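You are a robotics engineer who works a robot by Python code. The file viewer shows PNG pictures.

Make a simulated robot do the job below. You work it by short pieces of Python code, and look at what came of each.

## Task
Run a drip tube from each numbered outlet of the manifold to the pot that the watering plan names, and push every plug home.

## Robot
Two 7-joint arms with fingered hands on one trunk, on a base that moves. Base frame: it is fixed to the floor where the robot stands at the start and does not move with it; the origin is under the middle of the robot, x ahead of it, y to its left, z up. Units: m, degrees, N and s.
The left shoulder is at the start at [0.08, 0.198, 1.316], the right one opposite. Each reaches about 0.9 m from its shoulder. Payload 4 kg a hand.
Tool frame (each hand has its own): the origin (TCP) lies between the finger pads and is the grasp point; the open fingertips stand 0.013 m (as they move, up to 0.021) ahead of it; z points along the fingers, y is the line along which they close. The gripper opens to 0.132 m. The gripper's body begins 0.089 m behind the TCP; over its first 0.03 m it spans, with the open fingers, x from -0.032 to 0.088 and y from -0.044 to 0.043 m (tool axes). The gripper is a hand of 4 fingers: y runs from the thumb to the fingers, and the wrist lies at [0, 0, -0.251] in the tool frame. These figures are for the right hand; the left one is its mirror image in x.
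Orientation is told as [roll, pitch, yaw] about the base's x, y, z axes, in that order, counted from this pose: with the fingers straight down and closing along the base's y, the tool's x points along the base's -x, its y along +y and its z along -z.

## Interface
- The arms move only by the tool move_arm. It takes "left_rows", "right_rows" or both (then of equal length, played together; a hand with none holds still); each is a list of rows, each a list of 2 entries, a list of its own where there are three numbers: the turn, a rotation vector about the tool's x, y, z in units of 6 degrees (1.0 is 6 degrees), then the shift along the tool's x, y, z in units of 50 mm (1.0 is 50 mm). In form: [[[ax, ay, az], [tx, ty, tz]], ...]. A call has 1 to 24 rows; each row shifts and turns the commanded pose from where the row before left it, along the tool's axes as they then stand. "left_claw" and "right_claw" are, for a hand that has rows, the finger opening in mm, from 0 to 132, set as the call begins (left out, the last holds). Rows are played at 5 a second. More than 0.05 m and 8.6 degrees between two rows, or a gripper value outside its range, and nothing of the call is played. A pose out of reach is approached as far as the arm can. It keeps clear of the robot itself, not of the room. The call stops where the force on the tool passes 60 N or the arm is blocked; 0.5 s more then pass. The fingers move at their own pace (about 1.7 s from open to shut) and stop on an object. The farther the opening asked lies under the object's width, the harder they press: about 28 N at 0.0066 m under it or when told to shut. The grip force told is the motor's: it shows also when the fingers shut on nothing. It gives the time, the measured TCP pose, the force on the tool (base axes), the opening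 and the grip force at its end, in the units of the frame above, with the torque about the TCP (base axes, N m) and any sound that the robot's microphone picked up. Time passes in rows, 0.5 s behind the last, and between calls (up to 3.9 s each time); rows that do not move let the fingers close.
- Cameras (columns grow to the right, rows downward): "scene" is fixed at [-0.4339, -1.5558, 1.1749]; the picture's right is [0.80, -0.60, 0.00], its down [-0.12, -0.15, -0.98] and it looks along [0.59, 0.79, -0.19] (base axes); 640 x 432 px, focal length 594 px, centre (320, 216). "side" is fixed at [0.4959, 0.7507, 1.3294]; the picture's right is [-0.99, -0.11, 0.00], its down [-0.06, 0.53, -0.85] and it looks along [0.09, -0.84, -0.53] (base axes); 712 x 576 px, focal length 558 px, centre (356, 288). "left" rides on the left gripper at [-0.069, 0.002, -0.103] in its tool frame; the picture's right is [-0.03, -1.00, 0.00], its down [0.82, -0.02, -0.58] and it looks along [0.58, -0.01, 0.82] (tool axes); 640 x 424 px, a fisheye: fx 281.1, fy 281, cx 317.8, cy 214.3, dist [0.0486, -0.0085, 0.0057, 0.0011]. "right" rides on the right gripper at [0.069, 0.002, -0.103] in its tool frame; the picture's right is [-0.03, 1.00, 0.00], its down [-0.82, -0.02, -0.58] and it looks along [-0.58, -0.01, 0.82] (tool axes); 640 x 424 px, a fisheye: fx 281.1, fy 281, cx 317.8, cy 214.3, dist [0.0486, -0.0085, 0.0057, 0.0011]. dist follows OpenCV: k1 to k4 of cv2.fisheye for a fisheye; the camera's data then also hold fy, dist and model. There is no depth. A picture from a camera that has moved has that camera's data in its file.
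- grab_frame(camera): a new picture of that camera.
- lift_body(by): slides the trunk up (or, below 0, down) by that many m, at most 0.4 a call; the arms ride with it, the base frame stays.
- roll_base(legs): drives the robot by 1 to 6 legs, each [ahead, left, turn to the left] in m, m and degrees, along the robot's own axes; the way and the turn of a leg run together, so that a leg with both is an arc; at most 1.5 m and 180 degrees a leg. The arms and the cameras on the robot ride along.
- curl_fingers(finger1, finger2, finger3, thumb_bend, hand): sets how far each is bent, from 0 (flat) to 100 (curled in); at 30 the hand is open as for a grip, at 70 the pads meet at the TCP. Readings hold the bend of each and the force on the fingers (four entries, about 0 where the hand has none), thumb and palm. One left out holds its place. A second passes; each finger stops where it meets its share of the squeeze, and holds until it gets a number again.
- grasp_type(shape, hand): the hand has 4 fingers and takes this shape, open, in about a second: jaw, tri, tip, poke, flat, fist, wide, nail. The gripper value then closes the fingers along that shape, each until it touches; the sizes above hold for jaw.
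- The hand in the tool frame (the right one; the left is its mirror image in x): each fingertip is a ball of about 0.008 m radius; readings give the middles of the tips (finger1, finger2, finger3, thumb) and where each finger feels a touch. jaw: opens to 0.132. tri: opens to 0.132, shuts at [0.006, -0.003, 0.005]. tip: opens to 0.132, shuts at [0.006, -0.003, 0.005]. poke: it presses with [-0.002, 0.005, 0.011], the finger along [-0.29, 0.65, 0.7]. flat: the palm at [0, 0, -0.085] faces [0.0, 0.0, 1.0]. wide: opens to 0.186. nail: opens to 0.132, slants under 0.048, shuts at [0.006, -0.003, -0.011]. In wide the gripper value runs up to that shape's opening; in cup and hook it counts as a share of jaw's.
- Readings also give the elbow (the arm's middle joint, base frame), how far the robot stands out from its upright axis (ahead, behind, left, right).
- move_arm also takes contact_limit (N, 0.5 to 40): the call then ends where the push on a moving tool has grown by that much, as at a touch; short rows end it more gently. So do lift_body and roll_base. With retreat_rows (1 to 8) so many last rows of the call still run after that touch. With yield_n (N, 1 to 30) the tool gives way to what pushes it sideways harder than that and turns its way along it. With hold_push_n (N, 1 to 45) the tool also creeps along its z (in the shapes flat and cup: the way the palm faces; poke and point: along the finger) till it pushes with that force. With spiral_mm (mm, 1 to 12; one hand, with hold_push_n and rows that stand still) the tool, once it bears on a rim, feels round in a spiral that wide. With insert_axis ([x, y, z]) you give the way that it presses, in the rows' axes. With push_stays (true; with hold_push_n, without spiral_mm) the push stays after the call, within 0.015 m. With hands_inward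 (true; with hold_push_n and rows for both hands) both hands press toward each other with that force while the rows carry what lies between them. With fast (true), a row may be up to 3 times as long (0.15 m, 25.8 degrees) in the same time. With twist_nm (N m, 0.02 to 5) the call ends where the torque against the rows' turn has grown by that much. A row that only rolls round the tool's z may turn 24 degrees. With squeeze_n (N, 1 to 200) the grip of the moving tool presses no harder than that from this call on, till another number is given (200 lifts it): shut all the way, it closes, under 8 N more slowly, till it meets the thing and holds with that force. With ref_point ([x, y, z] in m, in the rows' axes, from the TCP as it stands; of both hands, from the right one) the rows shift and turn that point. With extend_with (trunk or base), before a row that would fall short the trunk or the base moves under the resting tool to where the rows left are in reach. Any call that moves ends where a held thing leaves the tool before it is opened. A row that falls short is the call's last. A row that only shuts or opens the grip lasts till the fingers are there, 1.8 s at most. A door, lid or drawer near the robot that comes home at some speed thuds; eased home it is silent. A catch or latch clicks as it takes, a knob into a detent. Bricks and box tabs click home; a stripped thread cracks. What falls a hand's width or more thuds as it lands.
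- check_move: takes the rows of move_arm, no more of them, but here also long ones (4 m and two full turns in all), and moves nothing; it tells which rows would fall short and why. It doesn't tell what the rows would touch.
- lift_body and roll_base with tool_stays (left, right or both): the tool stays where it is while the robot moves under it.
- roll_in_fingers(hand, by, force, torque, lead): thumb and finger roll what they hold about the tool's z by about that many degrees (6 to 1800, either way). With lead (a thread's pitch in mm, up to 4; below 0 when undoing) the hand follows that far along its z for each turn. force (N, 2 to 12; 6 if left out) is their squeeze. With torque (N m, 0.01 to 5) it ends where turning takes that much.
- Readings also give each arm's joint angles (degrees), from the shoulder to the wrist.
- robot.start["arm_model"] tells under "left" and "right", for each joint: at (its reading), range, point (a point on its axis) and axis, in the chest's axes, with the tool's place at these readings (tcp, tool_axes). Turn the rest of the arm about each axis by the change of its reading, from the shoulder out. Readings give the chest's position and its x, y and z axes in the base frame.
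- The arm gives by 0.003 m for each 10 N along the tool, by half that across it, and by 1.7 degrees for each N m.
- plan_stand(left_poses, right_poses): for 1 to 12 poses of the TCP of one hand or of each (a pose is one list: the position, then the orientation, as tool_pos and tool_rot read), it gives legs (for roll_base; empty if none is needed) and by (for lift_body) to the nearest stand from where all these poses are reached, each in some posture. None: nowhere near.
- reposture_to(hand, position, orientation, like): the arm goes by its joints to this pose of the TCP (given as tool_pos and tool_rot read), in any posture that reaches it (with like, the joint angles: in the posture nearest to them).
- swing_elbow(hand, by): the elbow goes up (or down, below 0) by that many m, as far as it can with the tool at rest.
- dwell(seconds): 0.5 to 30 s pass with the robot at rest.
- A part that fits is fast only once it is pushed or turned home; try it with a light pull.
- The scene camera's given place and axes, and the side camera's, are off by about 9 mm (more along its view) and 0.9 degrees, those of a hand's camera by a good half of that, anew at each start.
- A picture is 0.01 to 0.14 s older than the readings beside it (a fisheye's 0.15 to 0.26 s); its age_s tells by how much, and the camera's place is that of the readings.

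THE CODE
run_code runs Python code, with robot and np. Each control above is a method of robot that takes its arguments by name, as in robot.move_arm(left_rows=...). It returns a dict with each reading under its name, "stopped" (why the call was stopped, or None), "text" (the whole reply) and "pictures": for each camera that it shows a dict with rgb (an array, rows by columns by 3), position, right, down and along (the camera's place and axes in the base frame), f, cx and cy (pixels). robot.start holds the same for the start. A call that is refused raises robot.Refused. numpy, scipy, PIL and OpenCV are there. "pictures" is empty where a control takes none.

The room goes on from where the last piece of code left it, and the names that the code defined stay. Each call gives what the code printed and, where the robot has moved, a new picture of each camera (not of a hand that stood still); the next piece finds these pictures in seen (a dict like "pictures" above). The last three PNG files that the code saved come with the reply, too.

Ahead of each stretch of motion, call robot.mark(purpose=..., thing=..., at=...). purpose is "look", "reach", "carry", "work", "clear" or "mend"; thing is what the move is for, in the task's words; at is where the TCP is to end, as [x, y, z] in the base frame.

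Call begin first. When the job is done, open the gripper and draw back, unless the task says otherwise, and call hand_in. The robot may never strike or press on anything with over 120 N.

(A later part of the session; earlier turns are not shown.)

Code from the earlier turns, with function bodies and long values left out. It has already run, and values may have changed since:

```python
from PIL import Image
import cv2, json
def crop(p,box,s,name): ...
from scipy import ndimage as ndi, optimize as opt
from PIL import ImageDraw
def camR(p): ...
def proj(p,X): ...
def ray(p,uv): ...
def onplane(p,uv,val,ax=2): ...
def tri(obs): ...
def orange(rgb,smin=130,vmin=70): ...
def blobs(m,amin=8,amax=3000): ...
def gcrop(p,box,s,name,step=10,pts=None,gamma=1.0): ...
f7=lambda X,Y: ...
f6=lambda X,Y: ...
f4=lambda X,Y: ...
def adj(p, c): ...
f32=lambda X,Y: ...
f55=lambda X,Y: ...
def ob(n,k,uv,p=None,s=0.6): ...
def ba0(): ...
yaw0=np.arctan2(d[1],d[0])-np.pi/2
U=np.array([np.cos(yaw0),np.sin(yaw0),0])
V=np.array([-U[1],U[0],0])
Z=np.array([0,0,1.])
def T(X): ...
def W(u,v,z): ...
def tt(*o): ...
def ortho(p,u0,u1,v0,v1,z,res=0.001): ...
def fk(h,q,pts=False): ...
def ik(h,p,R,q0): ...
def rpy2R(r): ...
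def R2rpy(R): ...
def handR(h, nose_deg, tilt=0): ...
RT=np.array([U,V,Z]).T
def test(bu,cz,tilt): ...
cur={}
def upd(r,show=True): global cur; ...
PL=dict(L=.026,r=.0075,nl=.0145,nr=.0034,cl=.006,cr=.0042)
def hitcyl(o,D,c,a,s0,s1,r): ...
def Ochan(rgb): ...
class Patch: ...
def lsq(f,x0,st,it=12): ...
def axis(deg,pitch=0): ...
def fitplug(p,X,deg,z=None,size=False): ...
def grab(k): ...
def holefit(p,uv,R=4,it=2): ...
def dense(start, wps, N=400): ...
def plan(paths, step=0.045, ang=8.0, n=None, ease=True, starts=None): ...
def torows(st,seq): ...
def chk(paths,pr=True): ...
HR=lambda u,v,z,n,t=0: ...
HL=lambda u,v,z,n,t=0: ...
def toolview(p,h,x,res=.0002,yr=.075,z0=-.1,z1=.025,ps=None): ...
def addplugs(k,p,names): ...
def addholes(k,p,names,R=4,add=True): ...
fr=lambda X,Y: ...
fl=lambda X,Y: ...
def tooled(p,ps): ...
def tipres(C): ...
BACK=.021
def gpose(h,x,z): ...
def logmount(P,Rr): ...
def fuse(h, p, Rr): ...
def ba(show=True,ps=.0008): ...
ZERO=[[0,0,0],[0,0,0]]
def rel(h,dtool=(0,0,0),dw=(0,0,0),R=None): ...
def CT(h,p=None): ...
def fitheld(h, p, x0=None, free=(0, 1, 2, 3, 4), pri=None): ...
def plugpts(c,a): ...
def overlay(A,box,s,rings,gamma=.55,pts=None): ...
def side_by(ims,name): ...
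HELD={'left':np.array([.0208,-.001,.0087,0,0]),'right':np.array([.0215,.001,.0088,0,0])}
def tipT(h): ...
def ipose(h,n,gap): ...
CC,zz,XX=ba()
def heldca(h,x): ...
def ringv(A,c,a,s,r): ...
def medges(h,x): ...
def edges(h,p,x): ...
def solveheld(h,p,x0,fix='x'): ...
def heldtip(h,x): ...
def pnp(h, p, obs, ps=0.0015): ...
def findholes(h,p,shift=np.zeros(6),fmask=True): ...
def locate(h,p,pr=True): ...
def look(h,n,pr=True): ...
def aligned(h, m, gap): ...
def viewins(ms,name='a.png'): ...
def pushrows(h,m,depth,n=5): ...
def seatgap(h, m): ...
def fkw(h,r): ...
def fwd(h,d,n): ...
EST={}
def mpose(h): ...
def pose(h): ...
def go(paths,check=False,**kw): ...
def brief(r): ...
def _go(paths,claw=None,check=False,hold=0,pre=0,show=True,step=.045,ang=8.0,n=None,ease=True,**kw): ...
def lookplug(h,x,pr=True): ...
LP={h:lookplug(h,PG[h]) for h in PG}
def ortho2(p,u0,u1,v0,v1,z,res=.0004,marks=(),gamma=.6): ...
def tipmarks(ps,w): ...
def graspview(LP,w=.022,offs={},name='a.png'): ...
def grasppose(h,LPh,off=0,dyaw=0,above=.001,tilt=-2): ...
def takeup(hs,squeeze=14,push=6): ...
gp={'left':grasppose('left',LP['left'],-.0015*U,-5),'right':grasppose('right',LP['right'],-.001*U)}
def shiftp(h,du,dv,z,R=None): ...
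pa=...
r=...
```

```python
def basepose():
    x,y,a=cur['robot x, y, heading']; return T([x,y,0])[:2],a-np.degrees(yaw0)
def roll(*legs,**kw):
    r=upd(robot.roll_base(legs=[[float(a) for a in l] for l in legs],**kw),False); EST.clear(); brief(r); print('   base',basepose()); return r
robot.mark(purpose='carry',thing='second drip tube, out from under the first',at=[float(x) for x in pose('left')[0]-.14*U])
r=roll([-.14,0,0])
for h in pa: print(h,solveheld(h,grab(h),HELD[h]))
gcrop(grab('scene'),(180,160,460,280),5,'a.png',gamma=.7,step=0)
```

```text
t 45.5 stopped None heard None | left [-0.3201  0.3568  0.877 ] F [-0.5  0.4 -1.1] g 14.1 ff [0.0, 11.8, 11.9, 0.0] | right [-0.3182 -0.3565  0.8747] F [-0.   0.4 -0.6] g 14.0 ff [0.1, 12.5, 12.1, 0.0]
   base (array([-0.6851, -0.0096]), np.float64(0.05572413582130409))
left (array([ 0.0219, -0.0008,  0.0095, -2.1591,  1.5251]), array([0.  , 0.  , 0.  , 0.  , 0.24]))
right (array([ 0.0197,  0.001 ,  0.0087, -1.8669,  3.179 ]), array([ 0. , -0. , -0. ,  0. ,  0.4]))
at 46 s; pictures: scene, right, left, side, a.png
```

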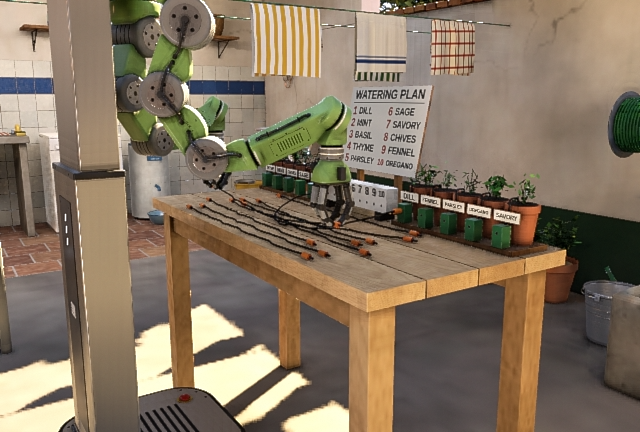

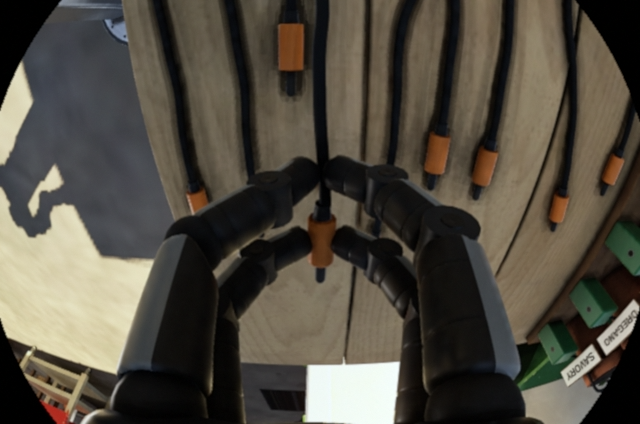

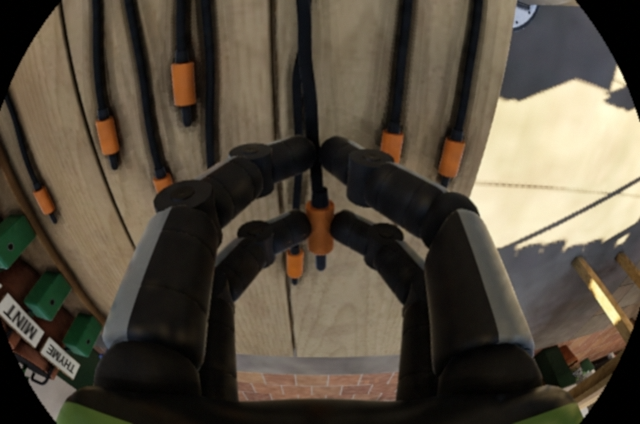

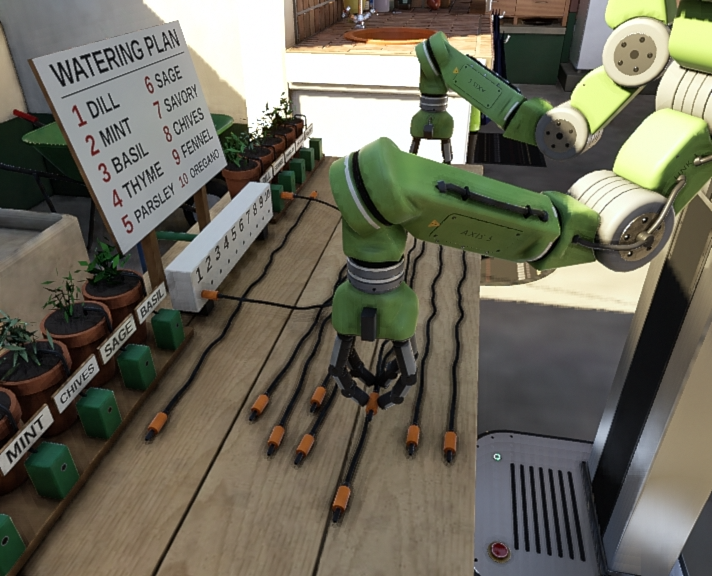

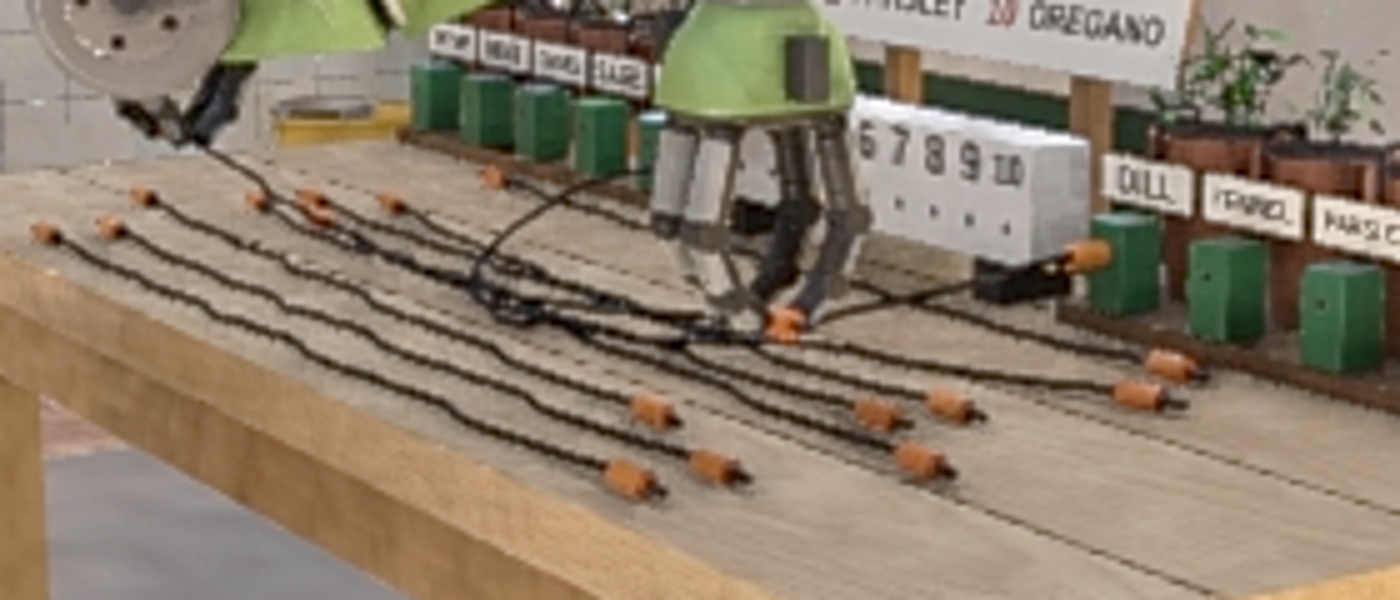

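```python
def avg(k,n=6):
    ps=[grab(k) for _ in range(n)]; p=dict(ps[0]); p['rgb']=np.mean([q['rgb'] for q in ps],0).round().astype(np.uint8); return adj(p,CC[k])
sc=avg('scene'); sd=avg('side')
f5=lambda X,Y:(180+X/5-.5,160+Y/5-.5)
for q in [(640,172),(560,197),(500,240),(475,283),(490,310),(525,322),(560,315),(900,300),(830,315),(700,340)]:
    print(q,[T(onplane(sc,f5(*q),z))[0][:2].round(3) for z in(.805,.82,.835,.85)])
for q in [(240,299),(280,306),(315,307),(332,299),(310,198),(334,206)]:
    print(q,[T(onplane(sd,q,z))[0][:2].round(3) for z in(.805,.82,.835,.85)])
vv=np.linspace(-.36,.36,13); cat=[W(-.319,v,.868-.04*(1-(v/.36)**2)) for v in vv]
gcrop(sc,(240,190,350,245),13,'a.png',gamma=.7,pts=proj(sc,cat))
gcrop(sd,(280,180,480,400),6,'b.png',gamma=.7,pts=proj(sd,cat))
```

```text
(640, 172) [array([0.061, 0.367]), array([0.013, 0.288]), array([-0.035,  0.209]), array([-0.083,  0.131])]
(560, 197) [array([-0.046,  0.303]), array([-0.09 ,  0.226]), array([-0.133,  0.15 ]), array([-0.177,  0.074])]
(500, 240) [array([-0.165,  0.177]), array([-0.203,  0.106]), array([-0.242,  0.035]), array([-0.28 , -0.036])]
(475, 283) [array([-0.248,  0.057]), array([-0.283, -0.009]), array([-0.318, -0.075]), array([-0.353, -0.141])]
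(490, 310) [array([-0.279, -0.019]), array([-0.313, -0.082]), array([-0.347, -0.145]), array([-0.38 , -0.208])]
(525, 322) [array([-0.278, -0.06 ]), array([-0.312, -0.121]), array([-0.346, -0.182]), array([-0.38 , -0.244])]
(560, 315) [array([-0.251, -0.054]), array([-0.286, -0.116]), array([-0.321, -0.177]), array([-0.356, -0.238])]
(900, 300) [array([-0.058, -0.128]), array([-0.101, -0.186]), array([-0.144, -0.245]), array([-0.187, -0.303])]
(830, 315) [array([-0.118, -0.141]), array([-0.159, -0.198]), array([-0.199, -0.256]), array([-0.24 , -0.314])]
(700, 340) [array([-0.219, -0.156]), array([-0.255, -0.214]), array([-0.291, -0.271]), array([-0.328, -0.328])]
(240, 299) [array([-0.04 ,  0.108]), array([-0.051,  0.129]), array([-0.061,  0.15 ]), array([-0.071,  0.172])]
(280, 306) [array([-0.114,  0.116]), array([-0.123,  0.137]), array([-0.131,  0.158]), array([-0.139,  0.179])]
(315, 307) [array([-0.173,  0.108]), array([-0.18 ,  0.129]), array([-0.186,  0.15 ]), array([-0.193,  0.171])]
(332, 299) [array([-0.195,  0.079]), array([-0.201,  0.101]), array([-0.207,  0.123]), array([-0.213,  0.145])]
(310, 198) [array([-0.041, -0.335]), array([-0.051, -0.301]), array([-0.061, -0.267]), array([-0.072, -0.233])]
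(334, 206) [array([-0.108, -0.3  ]), array([-0.116, -0.267]), array([-0.124, -0.234]), array([-0.133, -0.201])]
at 46 s; pictures: a.png, b.png
```

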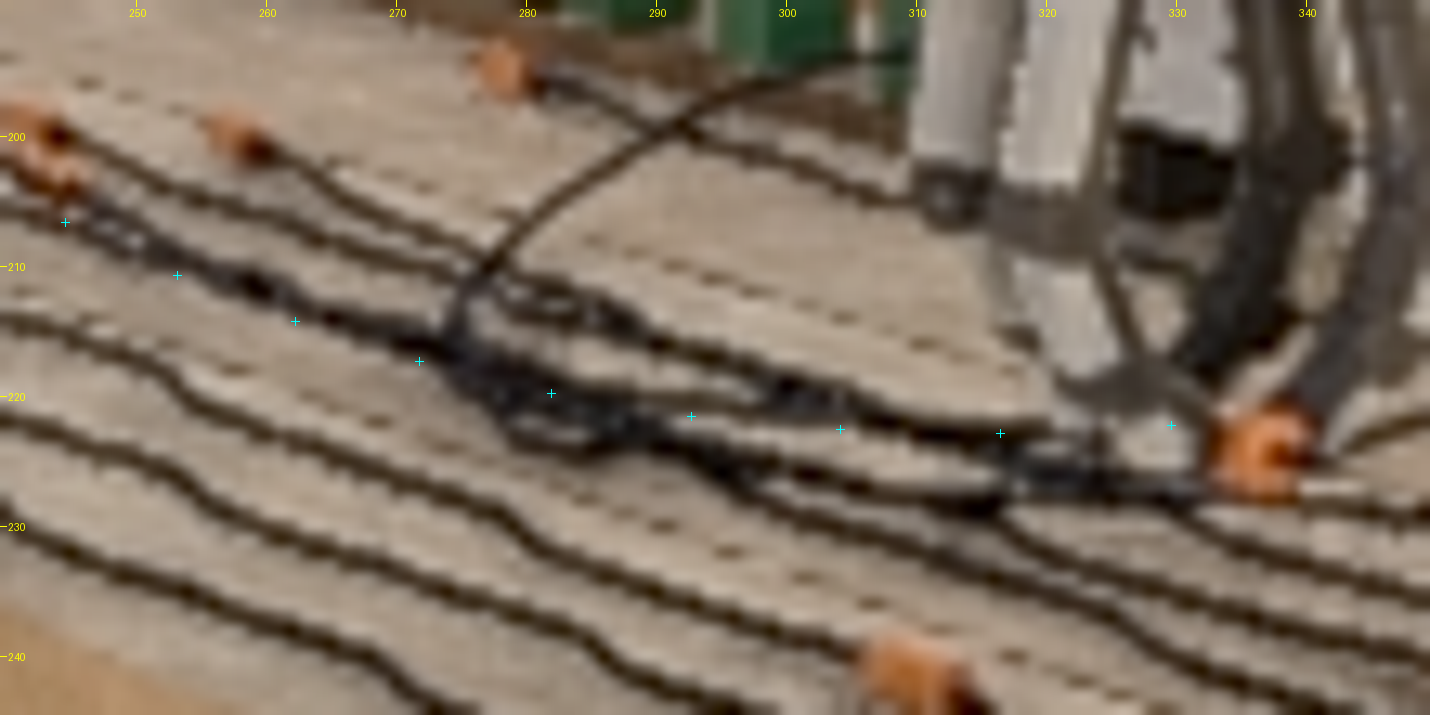

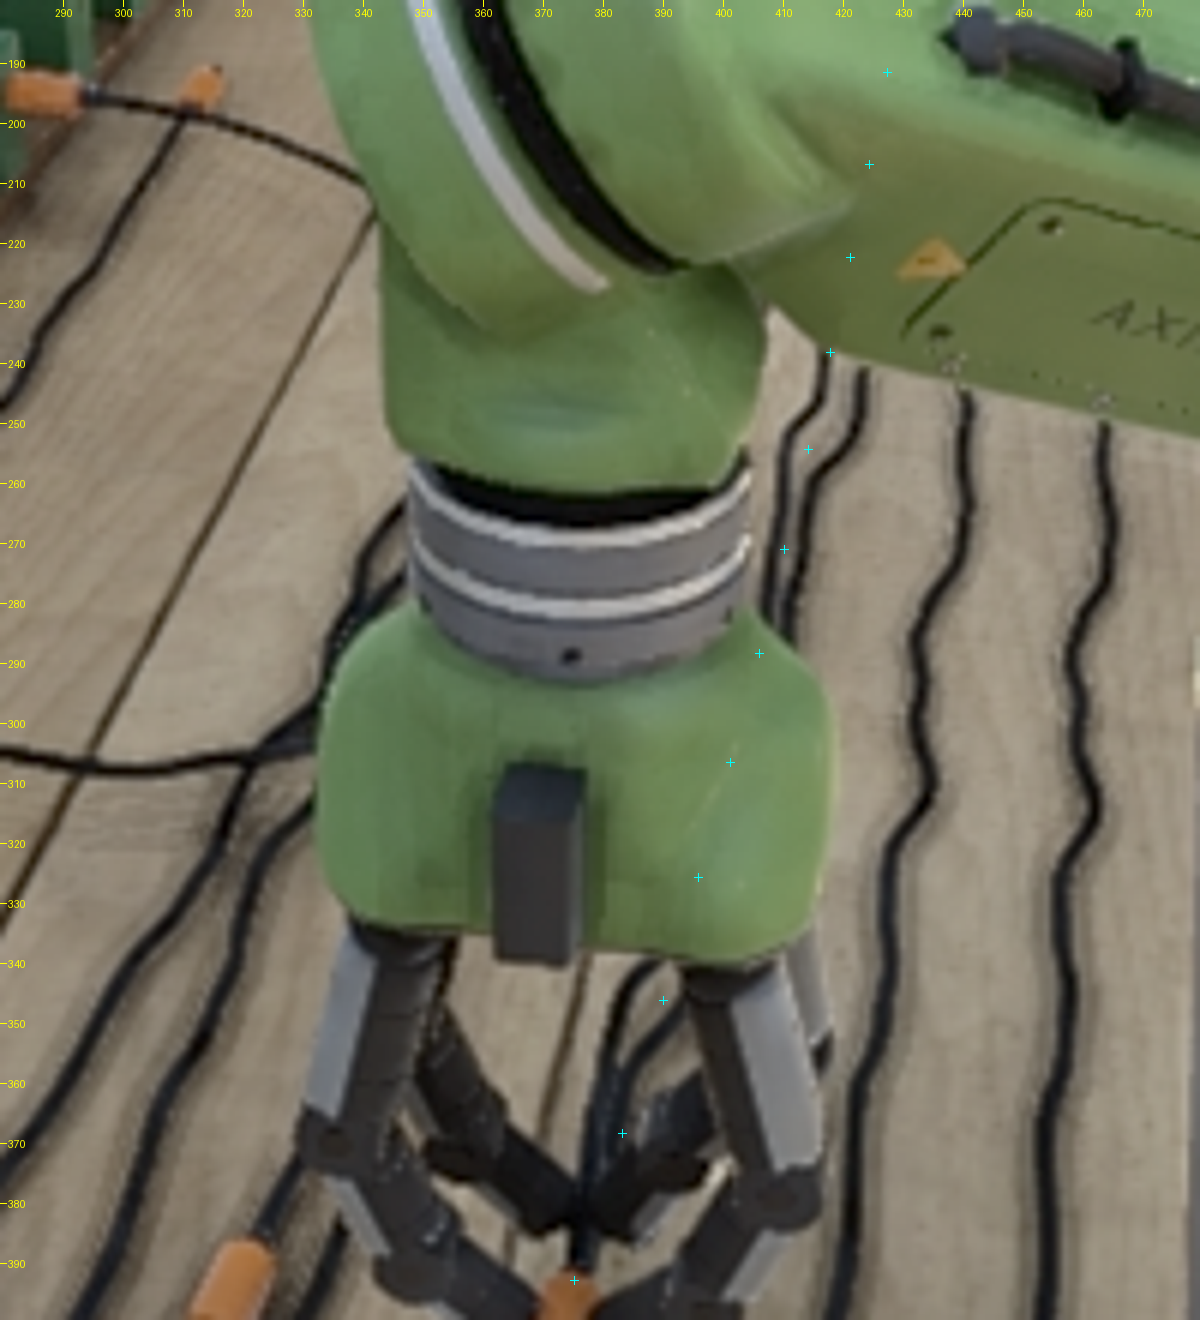

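```python
def ipose(h,n,gap,tilt=0):
    R=handR(h,0.2,tilt); tip,a=heldtip(h,HELD[h]); return (XX[n]-gap*U-R@tip,R)
def shifted(paths,du,dv): return {h:[(p-du*U-dv*V,R) for p,R in w] for h,w in paths.items()}
for h in('left','right'): HELD[h]=solveheld(h,grab(h),HELD[h])[0]
TG={'left':'BASIL','right':'M3'}
pa={'left':[HL(-.285,.31,.925,65),HL(-.235,.22,.945,28),HL(-.19,.165,.925,0)],'right':[HR(-.285,-.27,.925,-65),HR(-.235,-.11,.945,-28),HR(-.19,-.005,.925,0)]}
go(pa,check=True)
fin=shifted({h:[ipose(h,TG[h],.012),ipose(h,TG[h],-.028)] for h in TG},.07,.095)
chk({h:pa[h]+fin[h] for h in TG})
```

```text
13 rows: every row is in reach
every row is in reach
at 46 s; pictures: scene, side
```

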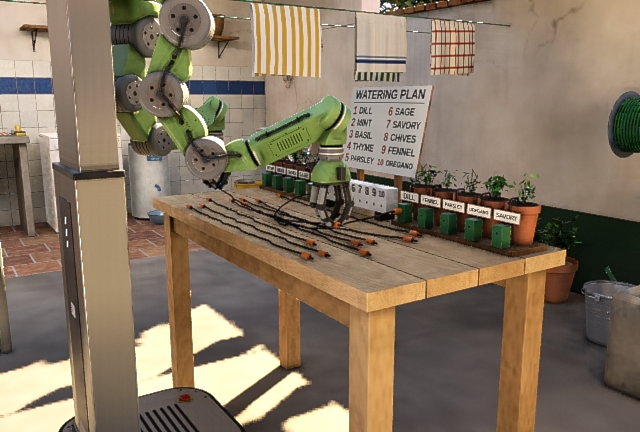

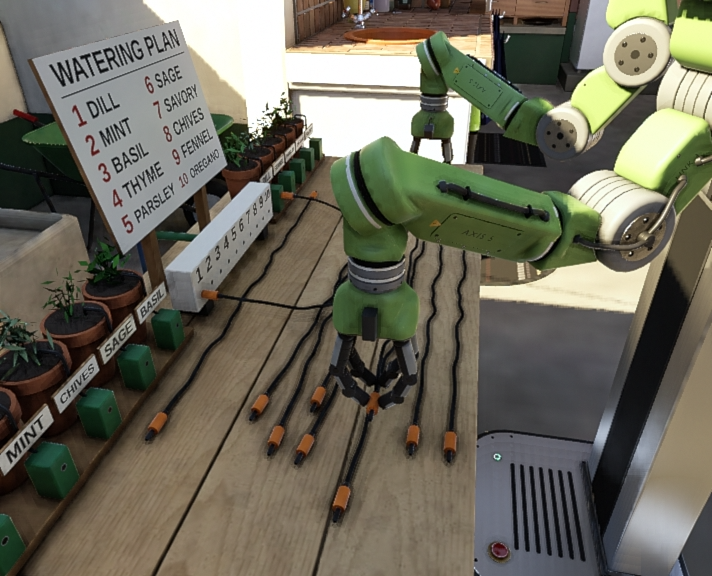

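```python
def rollto(u,v,**kw):
    (bu,bv),a=basepose(); d=np.array([u-bu,v-bv]); c,s=np.cos(np.radians(a)),np.sin(np.radians(a))
    return roll([c*d[0]+s*d[1],-s*d[0]+c*d[1],0],**kw)
def carrypath(TG,gap=.012,zs=(.925,.94,.905),tilts={}):
    pa={}
    for h in TG:
        t0=T(pose(h)[0]); end=ipose(h,TG[h],gap,tilts.get(h,0)); t1=T(end[0]); s=1 if h=='left' else -1; w=[]
        for fu,fv,z,a in zip((.06,.42,.80),(.14,.60,.96),zs,(72,35,7)):
            w.append((W(t0[0]+fu*(t1[0]-t0[0]),t0[1]+fv*(t1[1]-t0[1]),z),handR(h,s*a)))
        pa[h]=w+[end]
    return pa
robot.mark(purpose='carry',thing='second drip tube, to outlet 3 and BASIL',at=[float(x) for x in ipose('left','BASIL',.012)[0]])
r=rollto(-.615,.085)
pa=carrypath(TG); r=go(pa,check=True,step=.04)
if r['ok']:
    r=go(pa,step=.04,hold=2)
    ms={h:look(h,TG[h]) for h in TG}; viewins(ms)
```

```text
t 48.1 stopped None heard None | left [-0.2476  0.4527  0.8756] F [ 0.  -0.3 -0.3] g 14.2 ff [0.0, 11.9, 11.9, 0.0] | right [-0.2448 -0.2576  0.8745] F [-0.1  0.9  0.1] g 13.5 ff [0.0, 12.7, 12.1, 0.1]
   base (array([-0.6205,  0.0864]), np.float64(0.6557241358213046))
14 rows: every row is in reach
t 52.2 stopped None heard None | left [-0.0653  0.2484  0.8559] F [0.4 0.8 0.4] g 13.5 ff [0.0, 11.7, 11.2, 0.1] | right [-0.065   0.0879  0.8583] F [ 0.1 -0.4 -0.3] g 14.1 ff [0.1, 12.5, 11.4, 0.0]
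   err {'left': array([ 3.2, -2.7, -1.3]), 'right': array([-0.1, -4.2,  3.2])}
   left holes ['BASIL', 'CHIVES', 'M5'] rms 0.15 tool [-0.0656  0.2502  0.857 ]
   left held [ 0.0219 -0.001   0.0103 -0.9421  0.642 ] tipres -4.89 hole-tip uvz mm [9.1 1.5 1.2] angle [-0.  -0.7  0.8]
   right holes ['M10', 'M3', 'M8', 'M9'] rms 0.08 tool [-0.0647  0.0874  0.8568]
   right held [ 0.0197  0.0008  0.0089 -3.1516  1.2273] tipres 0.09 hole-tip uvz mm [11.9  5.5 -0.4] angle [ 0.   1.1 -3.1]
at 52 s; pictures: scene, right, left, side, a.png
```

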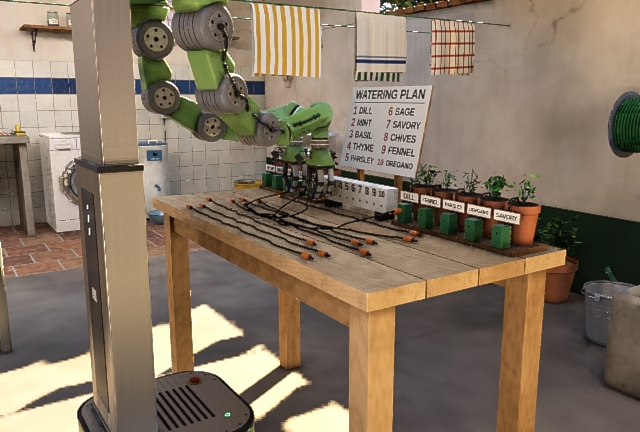

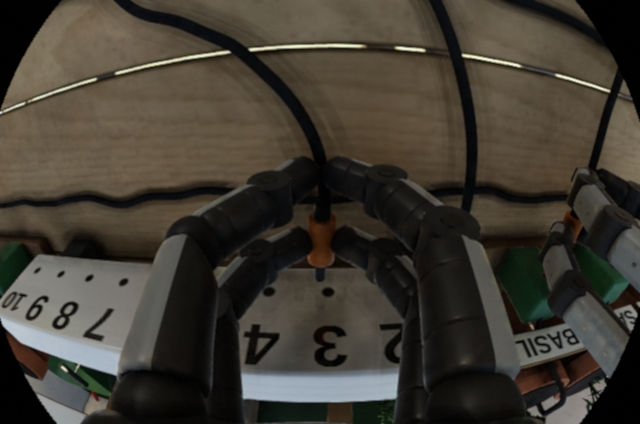

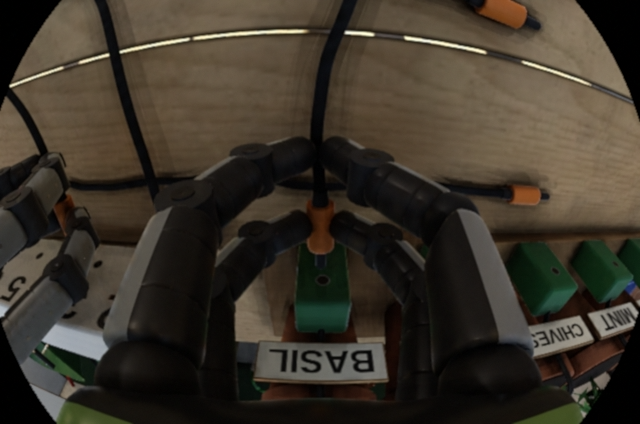

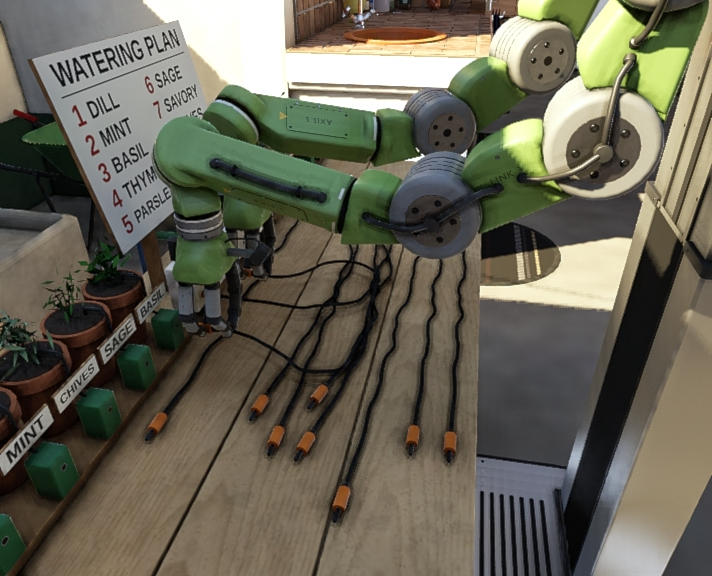

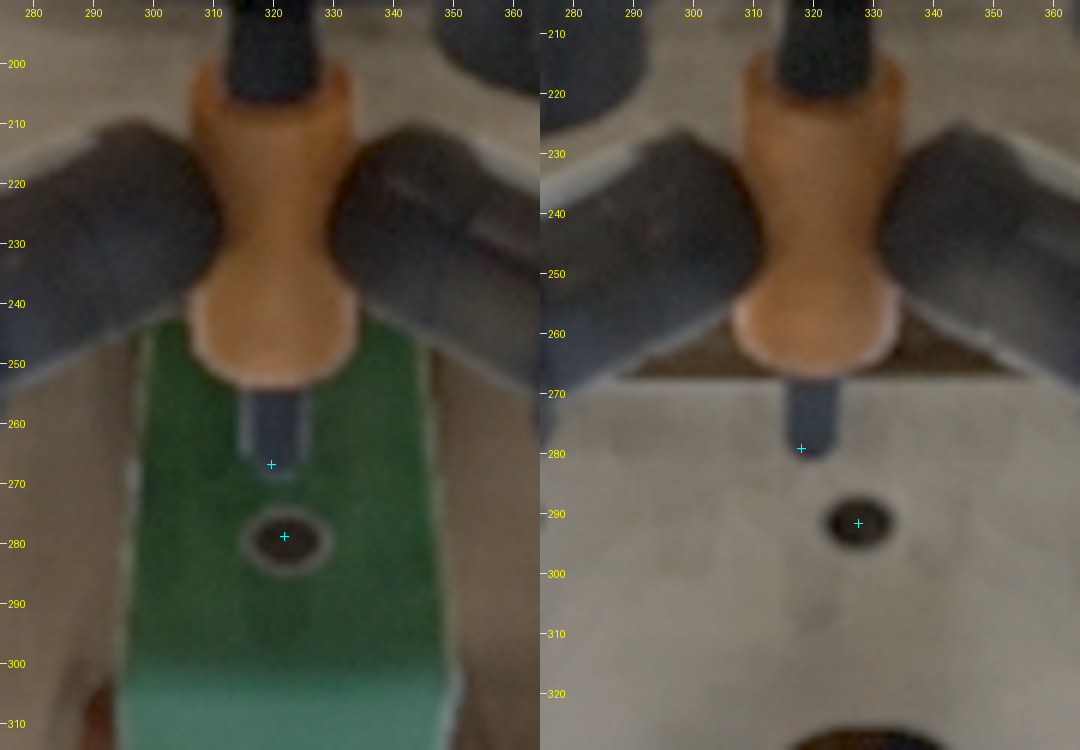

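```python
vs_={f'M{i}':.162-.036*(i-1) for i in range(1,11)}
for i,(a,b) in enumerate(zip(['BASIL','SAGE','CHIVES','MINT','THYME'],['DILL','FENNEL','PARSLEY','OREGANO','SAVORY'])): vs_[a]=.25+.088*i; vs_[b]=-.25-.088*i
ns=[n for n in vs_ if n!='BASIL']; tv=np.array([T(XX[n]) for n in ns]); nv=np.array([vs_[n] for n in ns])
pu=np.polyfit(nv,tv[:,0],1); pv=np.polyfit(nv,tv[:,1],1); print(pu,pv,((tv[:,0]-np.polyval(pu,nv))*1000).round(1),((tv[:,1]-np.polyval(pv,nv))*1000).round(1))
for n in vs_: XX[n]=W(np.polyval(pu,vs_[n]),np.polyval(pv,vs_[n]),.8481)
def nosecentre(p,u0,v0):
    rgb=p['rgb'].astype(np.float32); us=np.arange(u0-14,u0+14,.1); gu,gv=np.meshgrid(us,v0+np.arange(-2,2.1,.5))
    pr=cv2.remap(rgb,gu.astype(np.float32),gv.astype(np.float32),cv2.INTER_CUBIC).mean(0); best=[]
    for i in range(110,171):
        a=pr[i-80:i][::-1]; b=pr[i+1:i+81]; ga=np.linalg.norm(np.gradient(a,axis=0),axis=1)[30:72]; gb=np.linalg.norm(np.gradient(b,axis=0),axis=1)[30:72]
        best.append((np.sqrt(ga*gb).sum()/(ga.sum()+gb.sum())*2+0*i)*np.minimum(ga.sum(),gb.sum()))
    return us[110+int(np.argmax(best))]
def solveheld2(h,p,x0,nose=True):
    x,e=solveheld(h,p,x0)
    if not nose: return x,e
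    E=edges(h,p,x); c,a=heldca(h,x); A=CT(h); s=PL['L']/2+.0115; q=proj(A,c+a*s)[0]; un=nosecentre(p,q[0],q[1])
    def f(v):
        y=x.copy(); y[[1,3]]=v; c,a=heldca(h,y); m=medges(h,y); return np.array([(m[2]-E[2])/.6,(m[3]-E[3])/.4,(proj(A,c+a*s)[0,0]-un)/.3])
    r=opt.least_squares(f,x[[1,3]],x_scale=[.001,1]); x[[1,3]]=r.x; e=np.r_[e,un-q[0]].round(2); return x,e
def look(h,n,pr=True,nose=True):
    p=fuse(h,grab(h),cur); tp,obs=locate(h,p,pr); x,e=solveheld2(h,p,HELD[h],nose); HELD[h]=x
    tip,a=heldtip(h,x); hole=tp[1].T@(XX[n]-tp[0]); ax=tp[1].T@axis(.2)
    d=RT.T@tp[1]@(hole-tip)
    if pr: print('  ',h,'held',x,'res',e[4:],'hole-tip uvz mm',(d*1000).round(1),'angle',np.degrees(np.cross(a,ax)).round(1))
    return dict(p=p,tp=tp,tip=tip,a=a,hole=hole,ax=ax,d=d,obs=obs)
ms={h:look(h,TG[h]) for h in TG}
robot.mark(purpose='carry',thing='second drip tube, to outlet 3 and BASIL',at=[float(x) for x in aligned('left',ms['left'],.004)[0]])
r=go({h:[aligned(h,ms[h],.004)] for h in TG},n=2,hold=2)
ms={h:look(h,TG[h]) for h in TG}; viewins(ms)
```

```text
[-0.0041 -0.0034] [0.9993 0.0025] [ 0.  -0.  -0.   0.   0.1  0.1  0.1  0.   0.1  0.2 -0.2 -0.1  0.1  0.1 -0.1 -0.3 -0.  -0.  -0.2] [ 0.4  0.1 -0.1 -0.   0.2  0.2  0.2  0.2  0.2  0.2 -0.1 -0.4 -0.2 -0.6 -0.1 -0.1 -0.3  0.4  0.1]
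   left holes ['BASIL', 'CHIVES', 'M3', 'M5'] rms 0.08 tool [-0.0662  0.2488  0.8573]
   left held [ 0.0219 -0.001   0.0111 -1.4188 -0.7054] res [-5.74  0.6 ] hole-tip uvz mm [10.5  1.5  2.2] angle [-0.   0.6  1.5]
   right holes ['BASIL', 'M10', 'M3', 'M8', 'M9'] rms 0.1 tool [-0.0661  0.0874  0.858 ]
   right held [ 0.0197  0.0009  0.009  -1.9265  0.9072] res [-0.28  1.1 ] hole-tip uvz mm [13.3  4.7 -1.3] angle [-0.   0.8 -1.7]
t 55.5 stopped None heard None | left [-0.0605  0.253   0.859 ] F [ 0.1  0.  -0.2] g 14.0 ff [0.0, 10.9, 11.1, 0.1] | right [-0.0557  0.091   0.8562] F [-0.6 -0.3  0.6] g 13.9 ff [0.1, 12.4, 11.4, 0.0]
   err {'left': array([ 1.7, -1. ,  0.2]), 'right': array([-0.3, -4.3,  1.7])}
   left holes ['CHIVES', 'M6'] rms 0.04 tool [-0.059   0.2552  0.8565]
   left held [ 0.0219 -0.0011  0.0112 -1.1998 -0.1634] res [1.48 0.6 ] hole-tip uvz mm [ 3.1 -3.5  2.4] angle [-0.  -0.5 -0.4]
   right holes ['M10', 'M7', 'M8', 'M9', 'SAGE'] rms 0.17 tool [-0.0552  0.0905  0.8551]
   right held [ 0.0197  0.0009  0.009  -1.5695  1.0765] res [0.21 0.7 ] hole-tip uvz mm [2.5 0.6 2.3] angle [ 0.   0.1 -0.4]
at 56 s; pictures: scene, right, left, side, a.png
```

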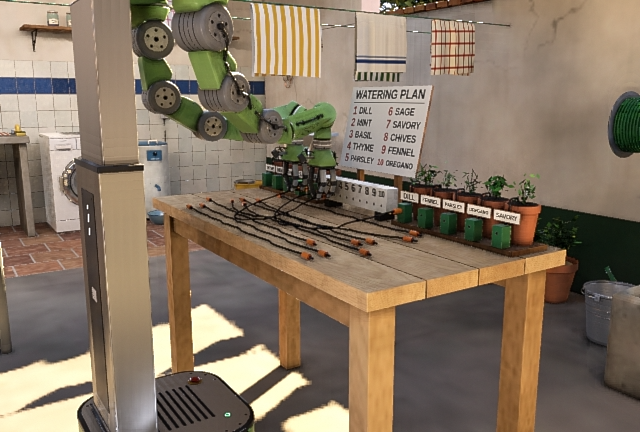

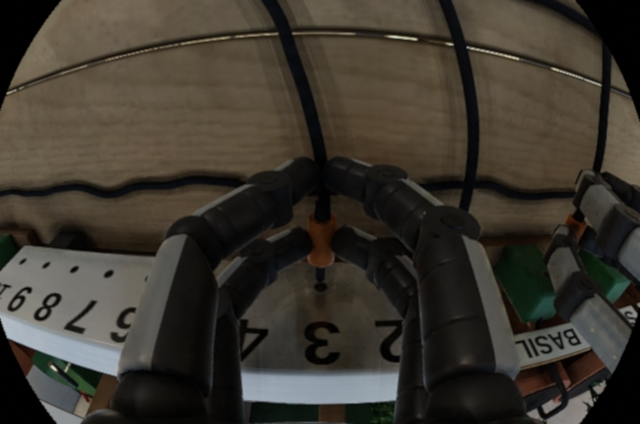

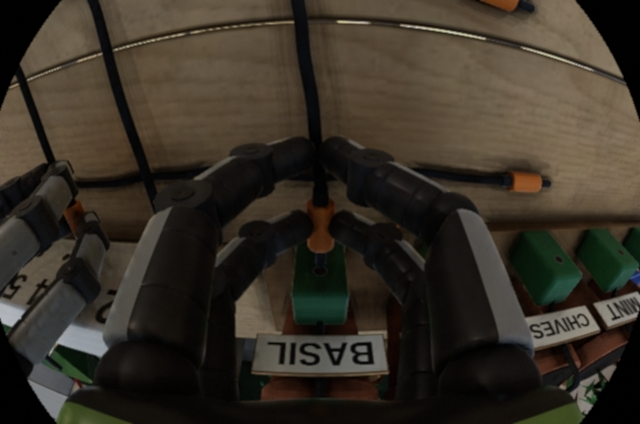

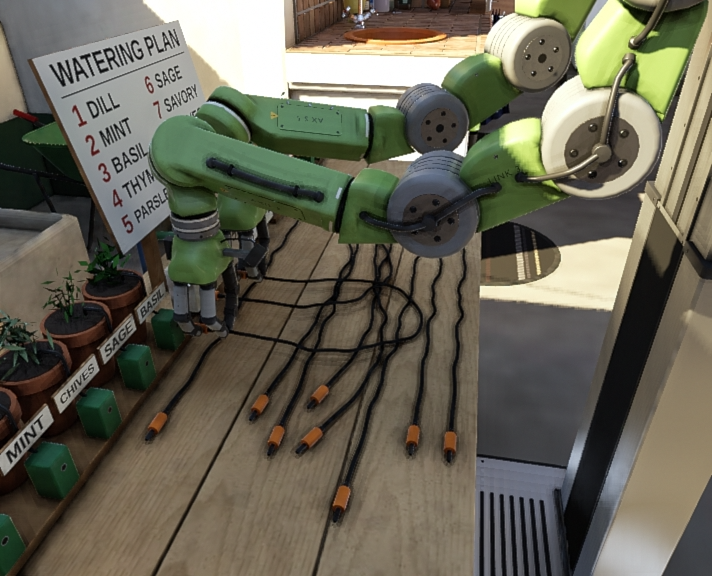

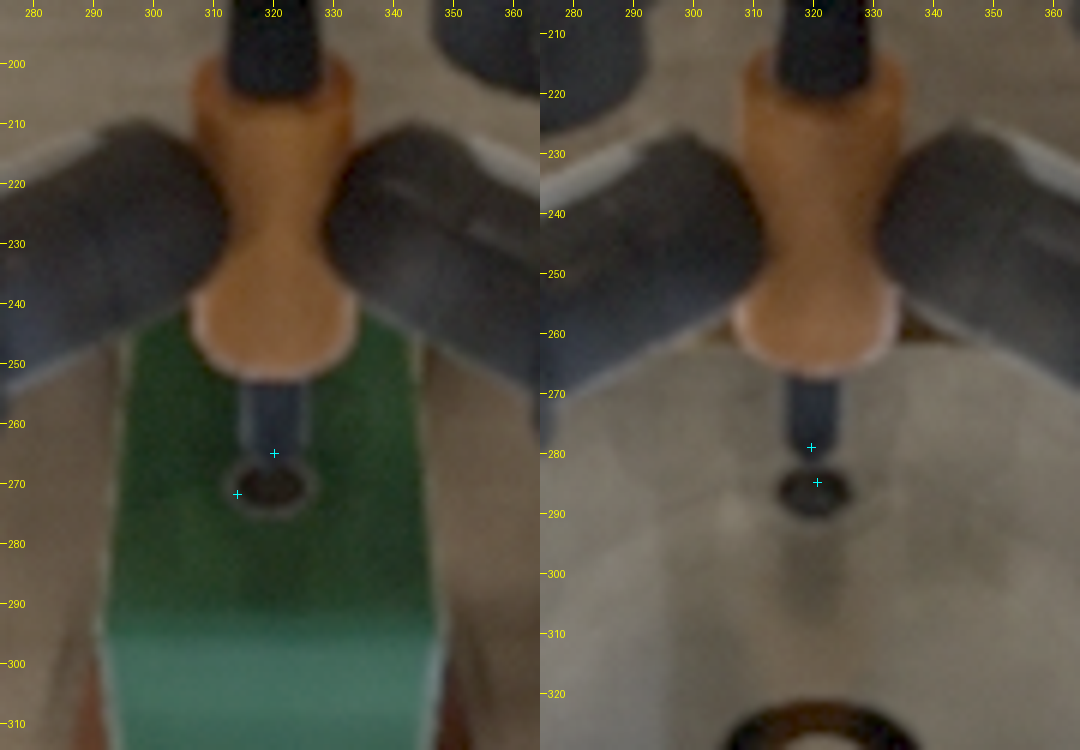

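```python
def redo(h,m,n,obs):
    tp,res=pnp(h,m['p'],obs); m=dict(m); m['tp']=tp; m['hole']=tp[1].T@(XX[n]-tp[0]); m['ax']=tp[1].T@axis(.2); m['d']=RT.T@tp[1]@(m['hole']-m['tip'])
    print('  ',h,list(obs),np.abs(res).max(),'hole-tip',(m['d']*1000).round(1)); return m
ms['left']=redo('left',ms['left'],'BASIL',{'BASIL':np.array([319.3,270.6]),'CHIVES':ms['left']['obs']['CHIVES']})
ms['right']=redo('right',ms['right'],'M3',{'M3':np.array([320.2,286.6]),**{k:v for k,v in ms['right']['obs'].items() if k[0]=='M'}})
def slidein(ms,depth=.0115,lim=8):
    rows={}
    for h,m in ms.items():
        d=m['hole']-m['tip']; ax=m['ax']; gap=d@ax; lat=d-gap*ax; pre=max(gap-.002,0); k=4
        rr=[lat+ax*pre]+([np.zeros(3)] if np.max([np.linalg.norm(q['d'][1:]) for q in ms.values()])>.0015 else [])+[ax*(gap-pre+depth)/k]*k
        rows[h+'_rows']=[[[0,0,0],[float(x) for x in v/.05]] for v in rr]
    r=upd(robot.move_arm(**rows,contact_limit=lim),False); brief(r)
    for h in ms: EST.pop(h,None)
    return r
def fwd(h,d,n,dz=0):
    a=mpose(h)[1].T@(axis(.2)*d+Z*dz); return [[[0,0,0],[float(x) for x in a/n/.05]]]*n
def seat(hs,d=.017,lim=26,dz={}):
    r=upd(robot.move_arm(**{h+'_rows':fwd(h,d,5,dz.get(h,0))+[ZERO] for h in hs},squeeze_n=200,contact_limit=lim),False); brief(r); return r
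assert all(np.linalg.norm(ms[h]['d'][1:])<.004 for h in ms)
robot.mark(purpose='work',thing='plugs into outlet 3 and the BASIL socket',at=[float(x) for x in pose('left')[0]+.02*U])
r=slidein(ms)
def gaps(hs,pr=True):
    out={}
    for h in hs:
        p=fuse(h,grab(h),cur); tp,obs=locate(h,p,False); m=dict(p=p,tp=tp,hole=tp[1].T@(XX[TG[h]]-tp[0]),ax=tp[1].T@axis(.2),tip=heldtip(h,HELD[h])[0],obs=obs)
        m['g'],m['x']=seatgap(h,m); out[h]=m
        if pr: print('  ',h,list(obs),'gap mm',(m['g']*1000).round(1),'plug',m['x'])
    return out
G=gaps(TG); viewins(G)
if all(G[h]['g'].mean()<.009 for h in G):
    r=seat(TG,dz={'left':-.001}); G=gaps(TG); viewins(G,'b.png')
```

```text
left ['BASIL', 'CHIVES'] 0.03 hole-tip [ 4.8 -0.5 -0.1]
   right ['M3', 'M10', 'M7', 'M8', 'M9'] 0.09 hole-tip [3.5 0.3 2.7]
t 57.2 stopped None heard None | left [-0.0462  0.2522  0.8592] F [-3.   0.4  0.7] g 9.8 ff [0.1, 6.3, 6.8, 0.0] | right [-0.0422  0.0928  0.8571] F [-4.  -0.7  0.4] g 13.8 ff [0.0, 11.9, 11.5, 0.0]
   left ['CHIVES'] gap mm [10.  10.8] plug [ 0.0203  0.0004  0.0098 -1.362  -0.524 ]
   right ['M10', 'M7', 'M8', 'M9'] gap mm [6.8 7.5] plug [ 0.0191  0.0004  0.0088 -1.4141  1.0182]
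at 57 s; pictures: scene, right, left, side, a.png
```

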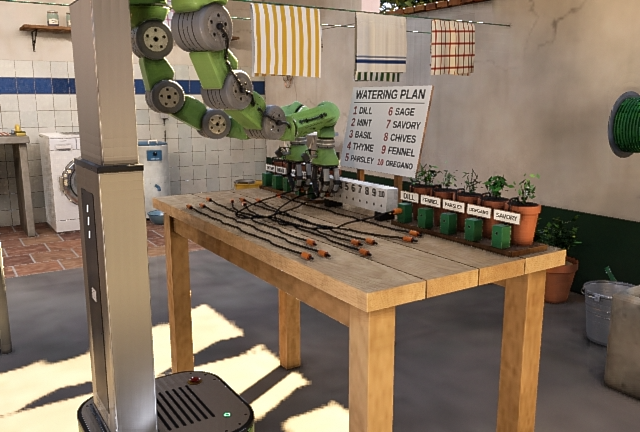

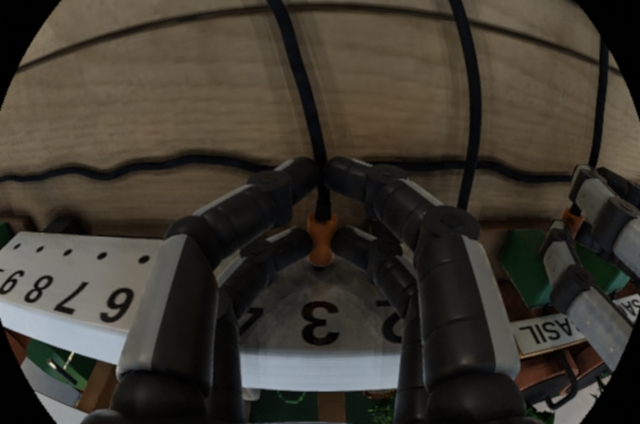

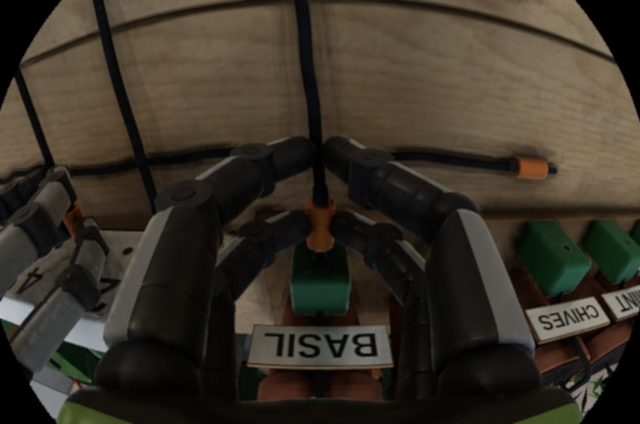

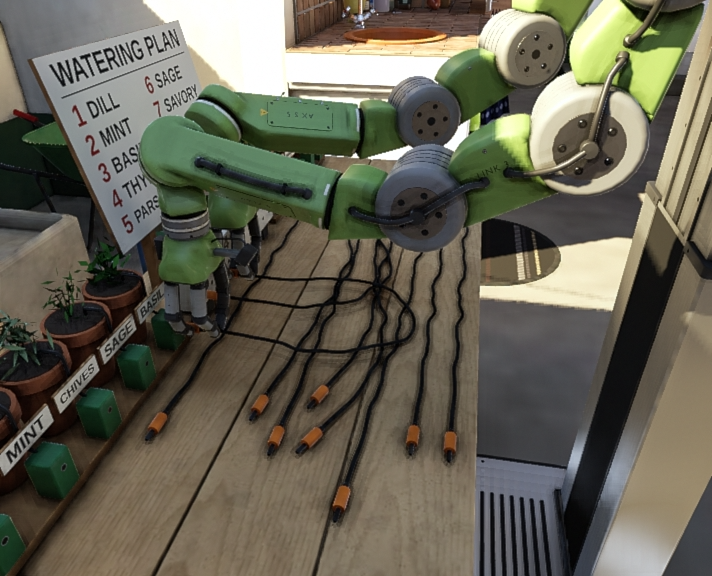

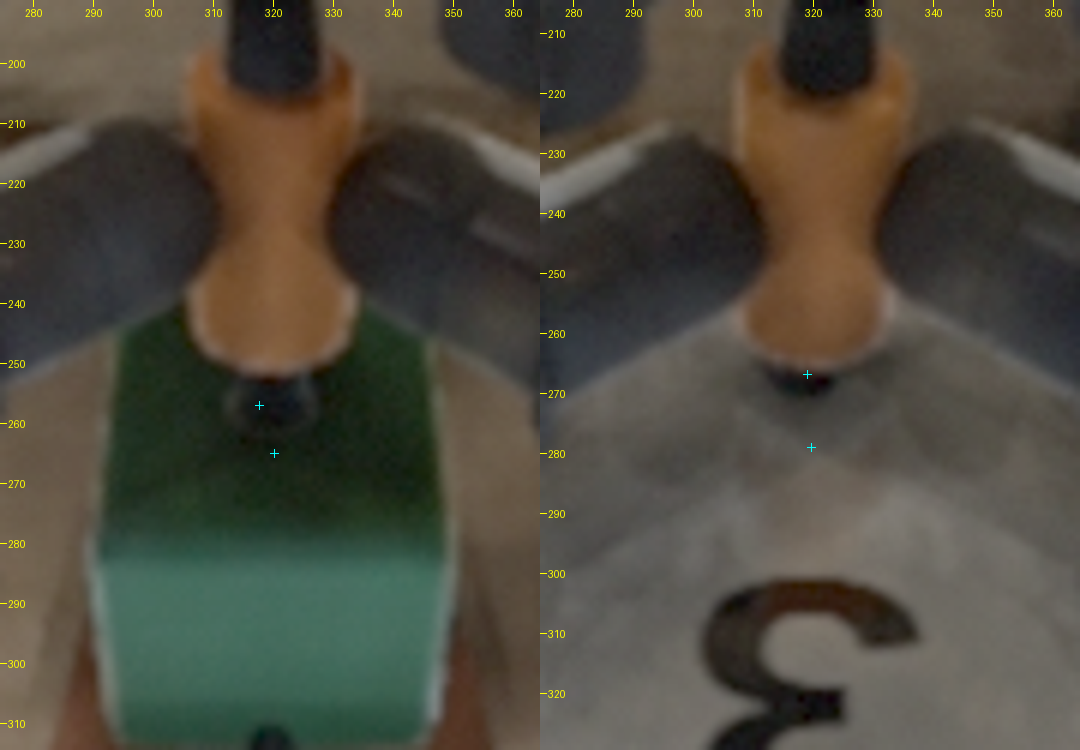

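```python
r=upd(robot.move_arm(left_rows=fwd('left',.006,2,-.002)+[ZERO],right_rows=fwd('right',.003,2,-.0005)+[ZERO],squeeze_n=200,left_claw=0,right_claw=0,contact_limit=10),False); brief(r)
G=gaps(TG); print(cur['left_touch'],cur['right_touch'])
if min(min(cur[h+'_finger forces'][1:3]) for h in TG)>16:
    r=seat(TG); G=gaps(TG)
viewins(G)
```

```text
t 58.8 stopped stopped in row 3 (left hand): the force on the tool changed by as much as was asked; the commanded pose now lies on the row's line, as far along as the tool got heard None | left [-0.0445  0.252   0.8577] F [-4.8  0.1  2.9] g 14.2 ff [0.0, 10.6, 11.1, 0.0] | right [-0.0409  0.093   0.8574] F [-2.7 -1.4  1.2] g 9.7 ff [0.0, 6.9, 7.4, 0.0]
   left ['CHIVES'] gap mm [8.  7.7] plug [ 0.0192 -0.0005  0.0084 -1.2082 -0.4696]
   right ['M10', 'M7', 'M8', 'M9'] gap mm [6.3 6.6] plug [ 0.0182 -0.0002  0.0087 -1.324   0.7067]
[None, [0.0176, 0.005, 0.0059], [0.0186, -0.0085, 0.0072], None] [None, [-0.0176, 0.0068, 0.0062], [-0.0188, -0.007, 0.0078], None]
at 59 s; pictures: scene, side, a.png
```

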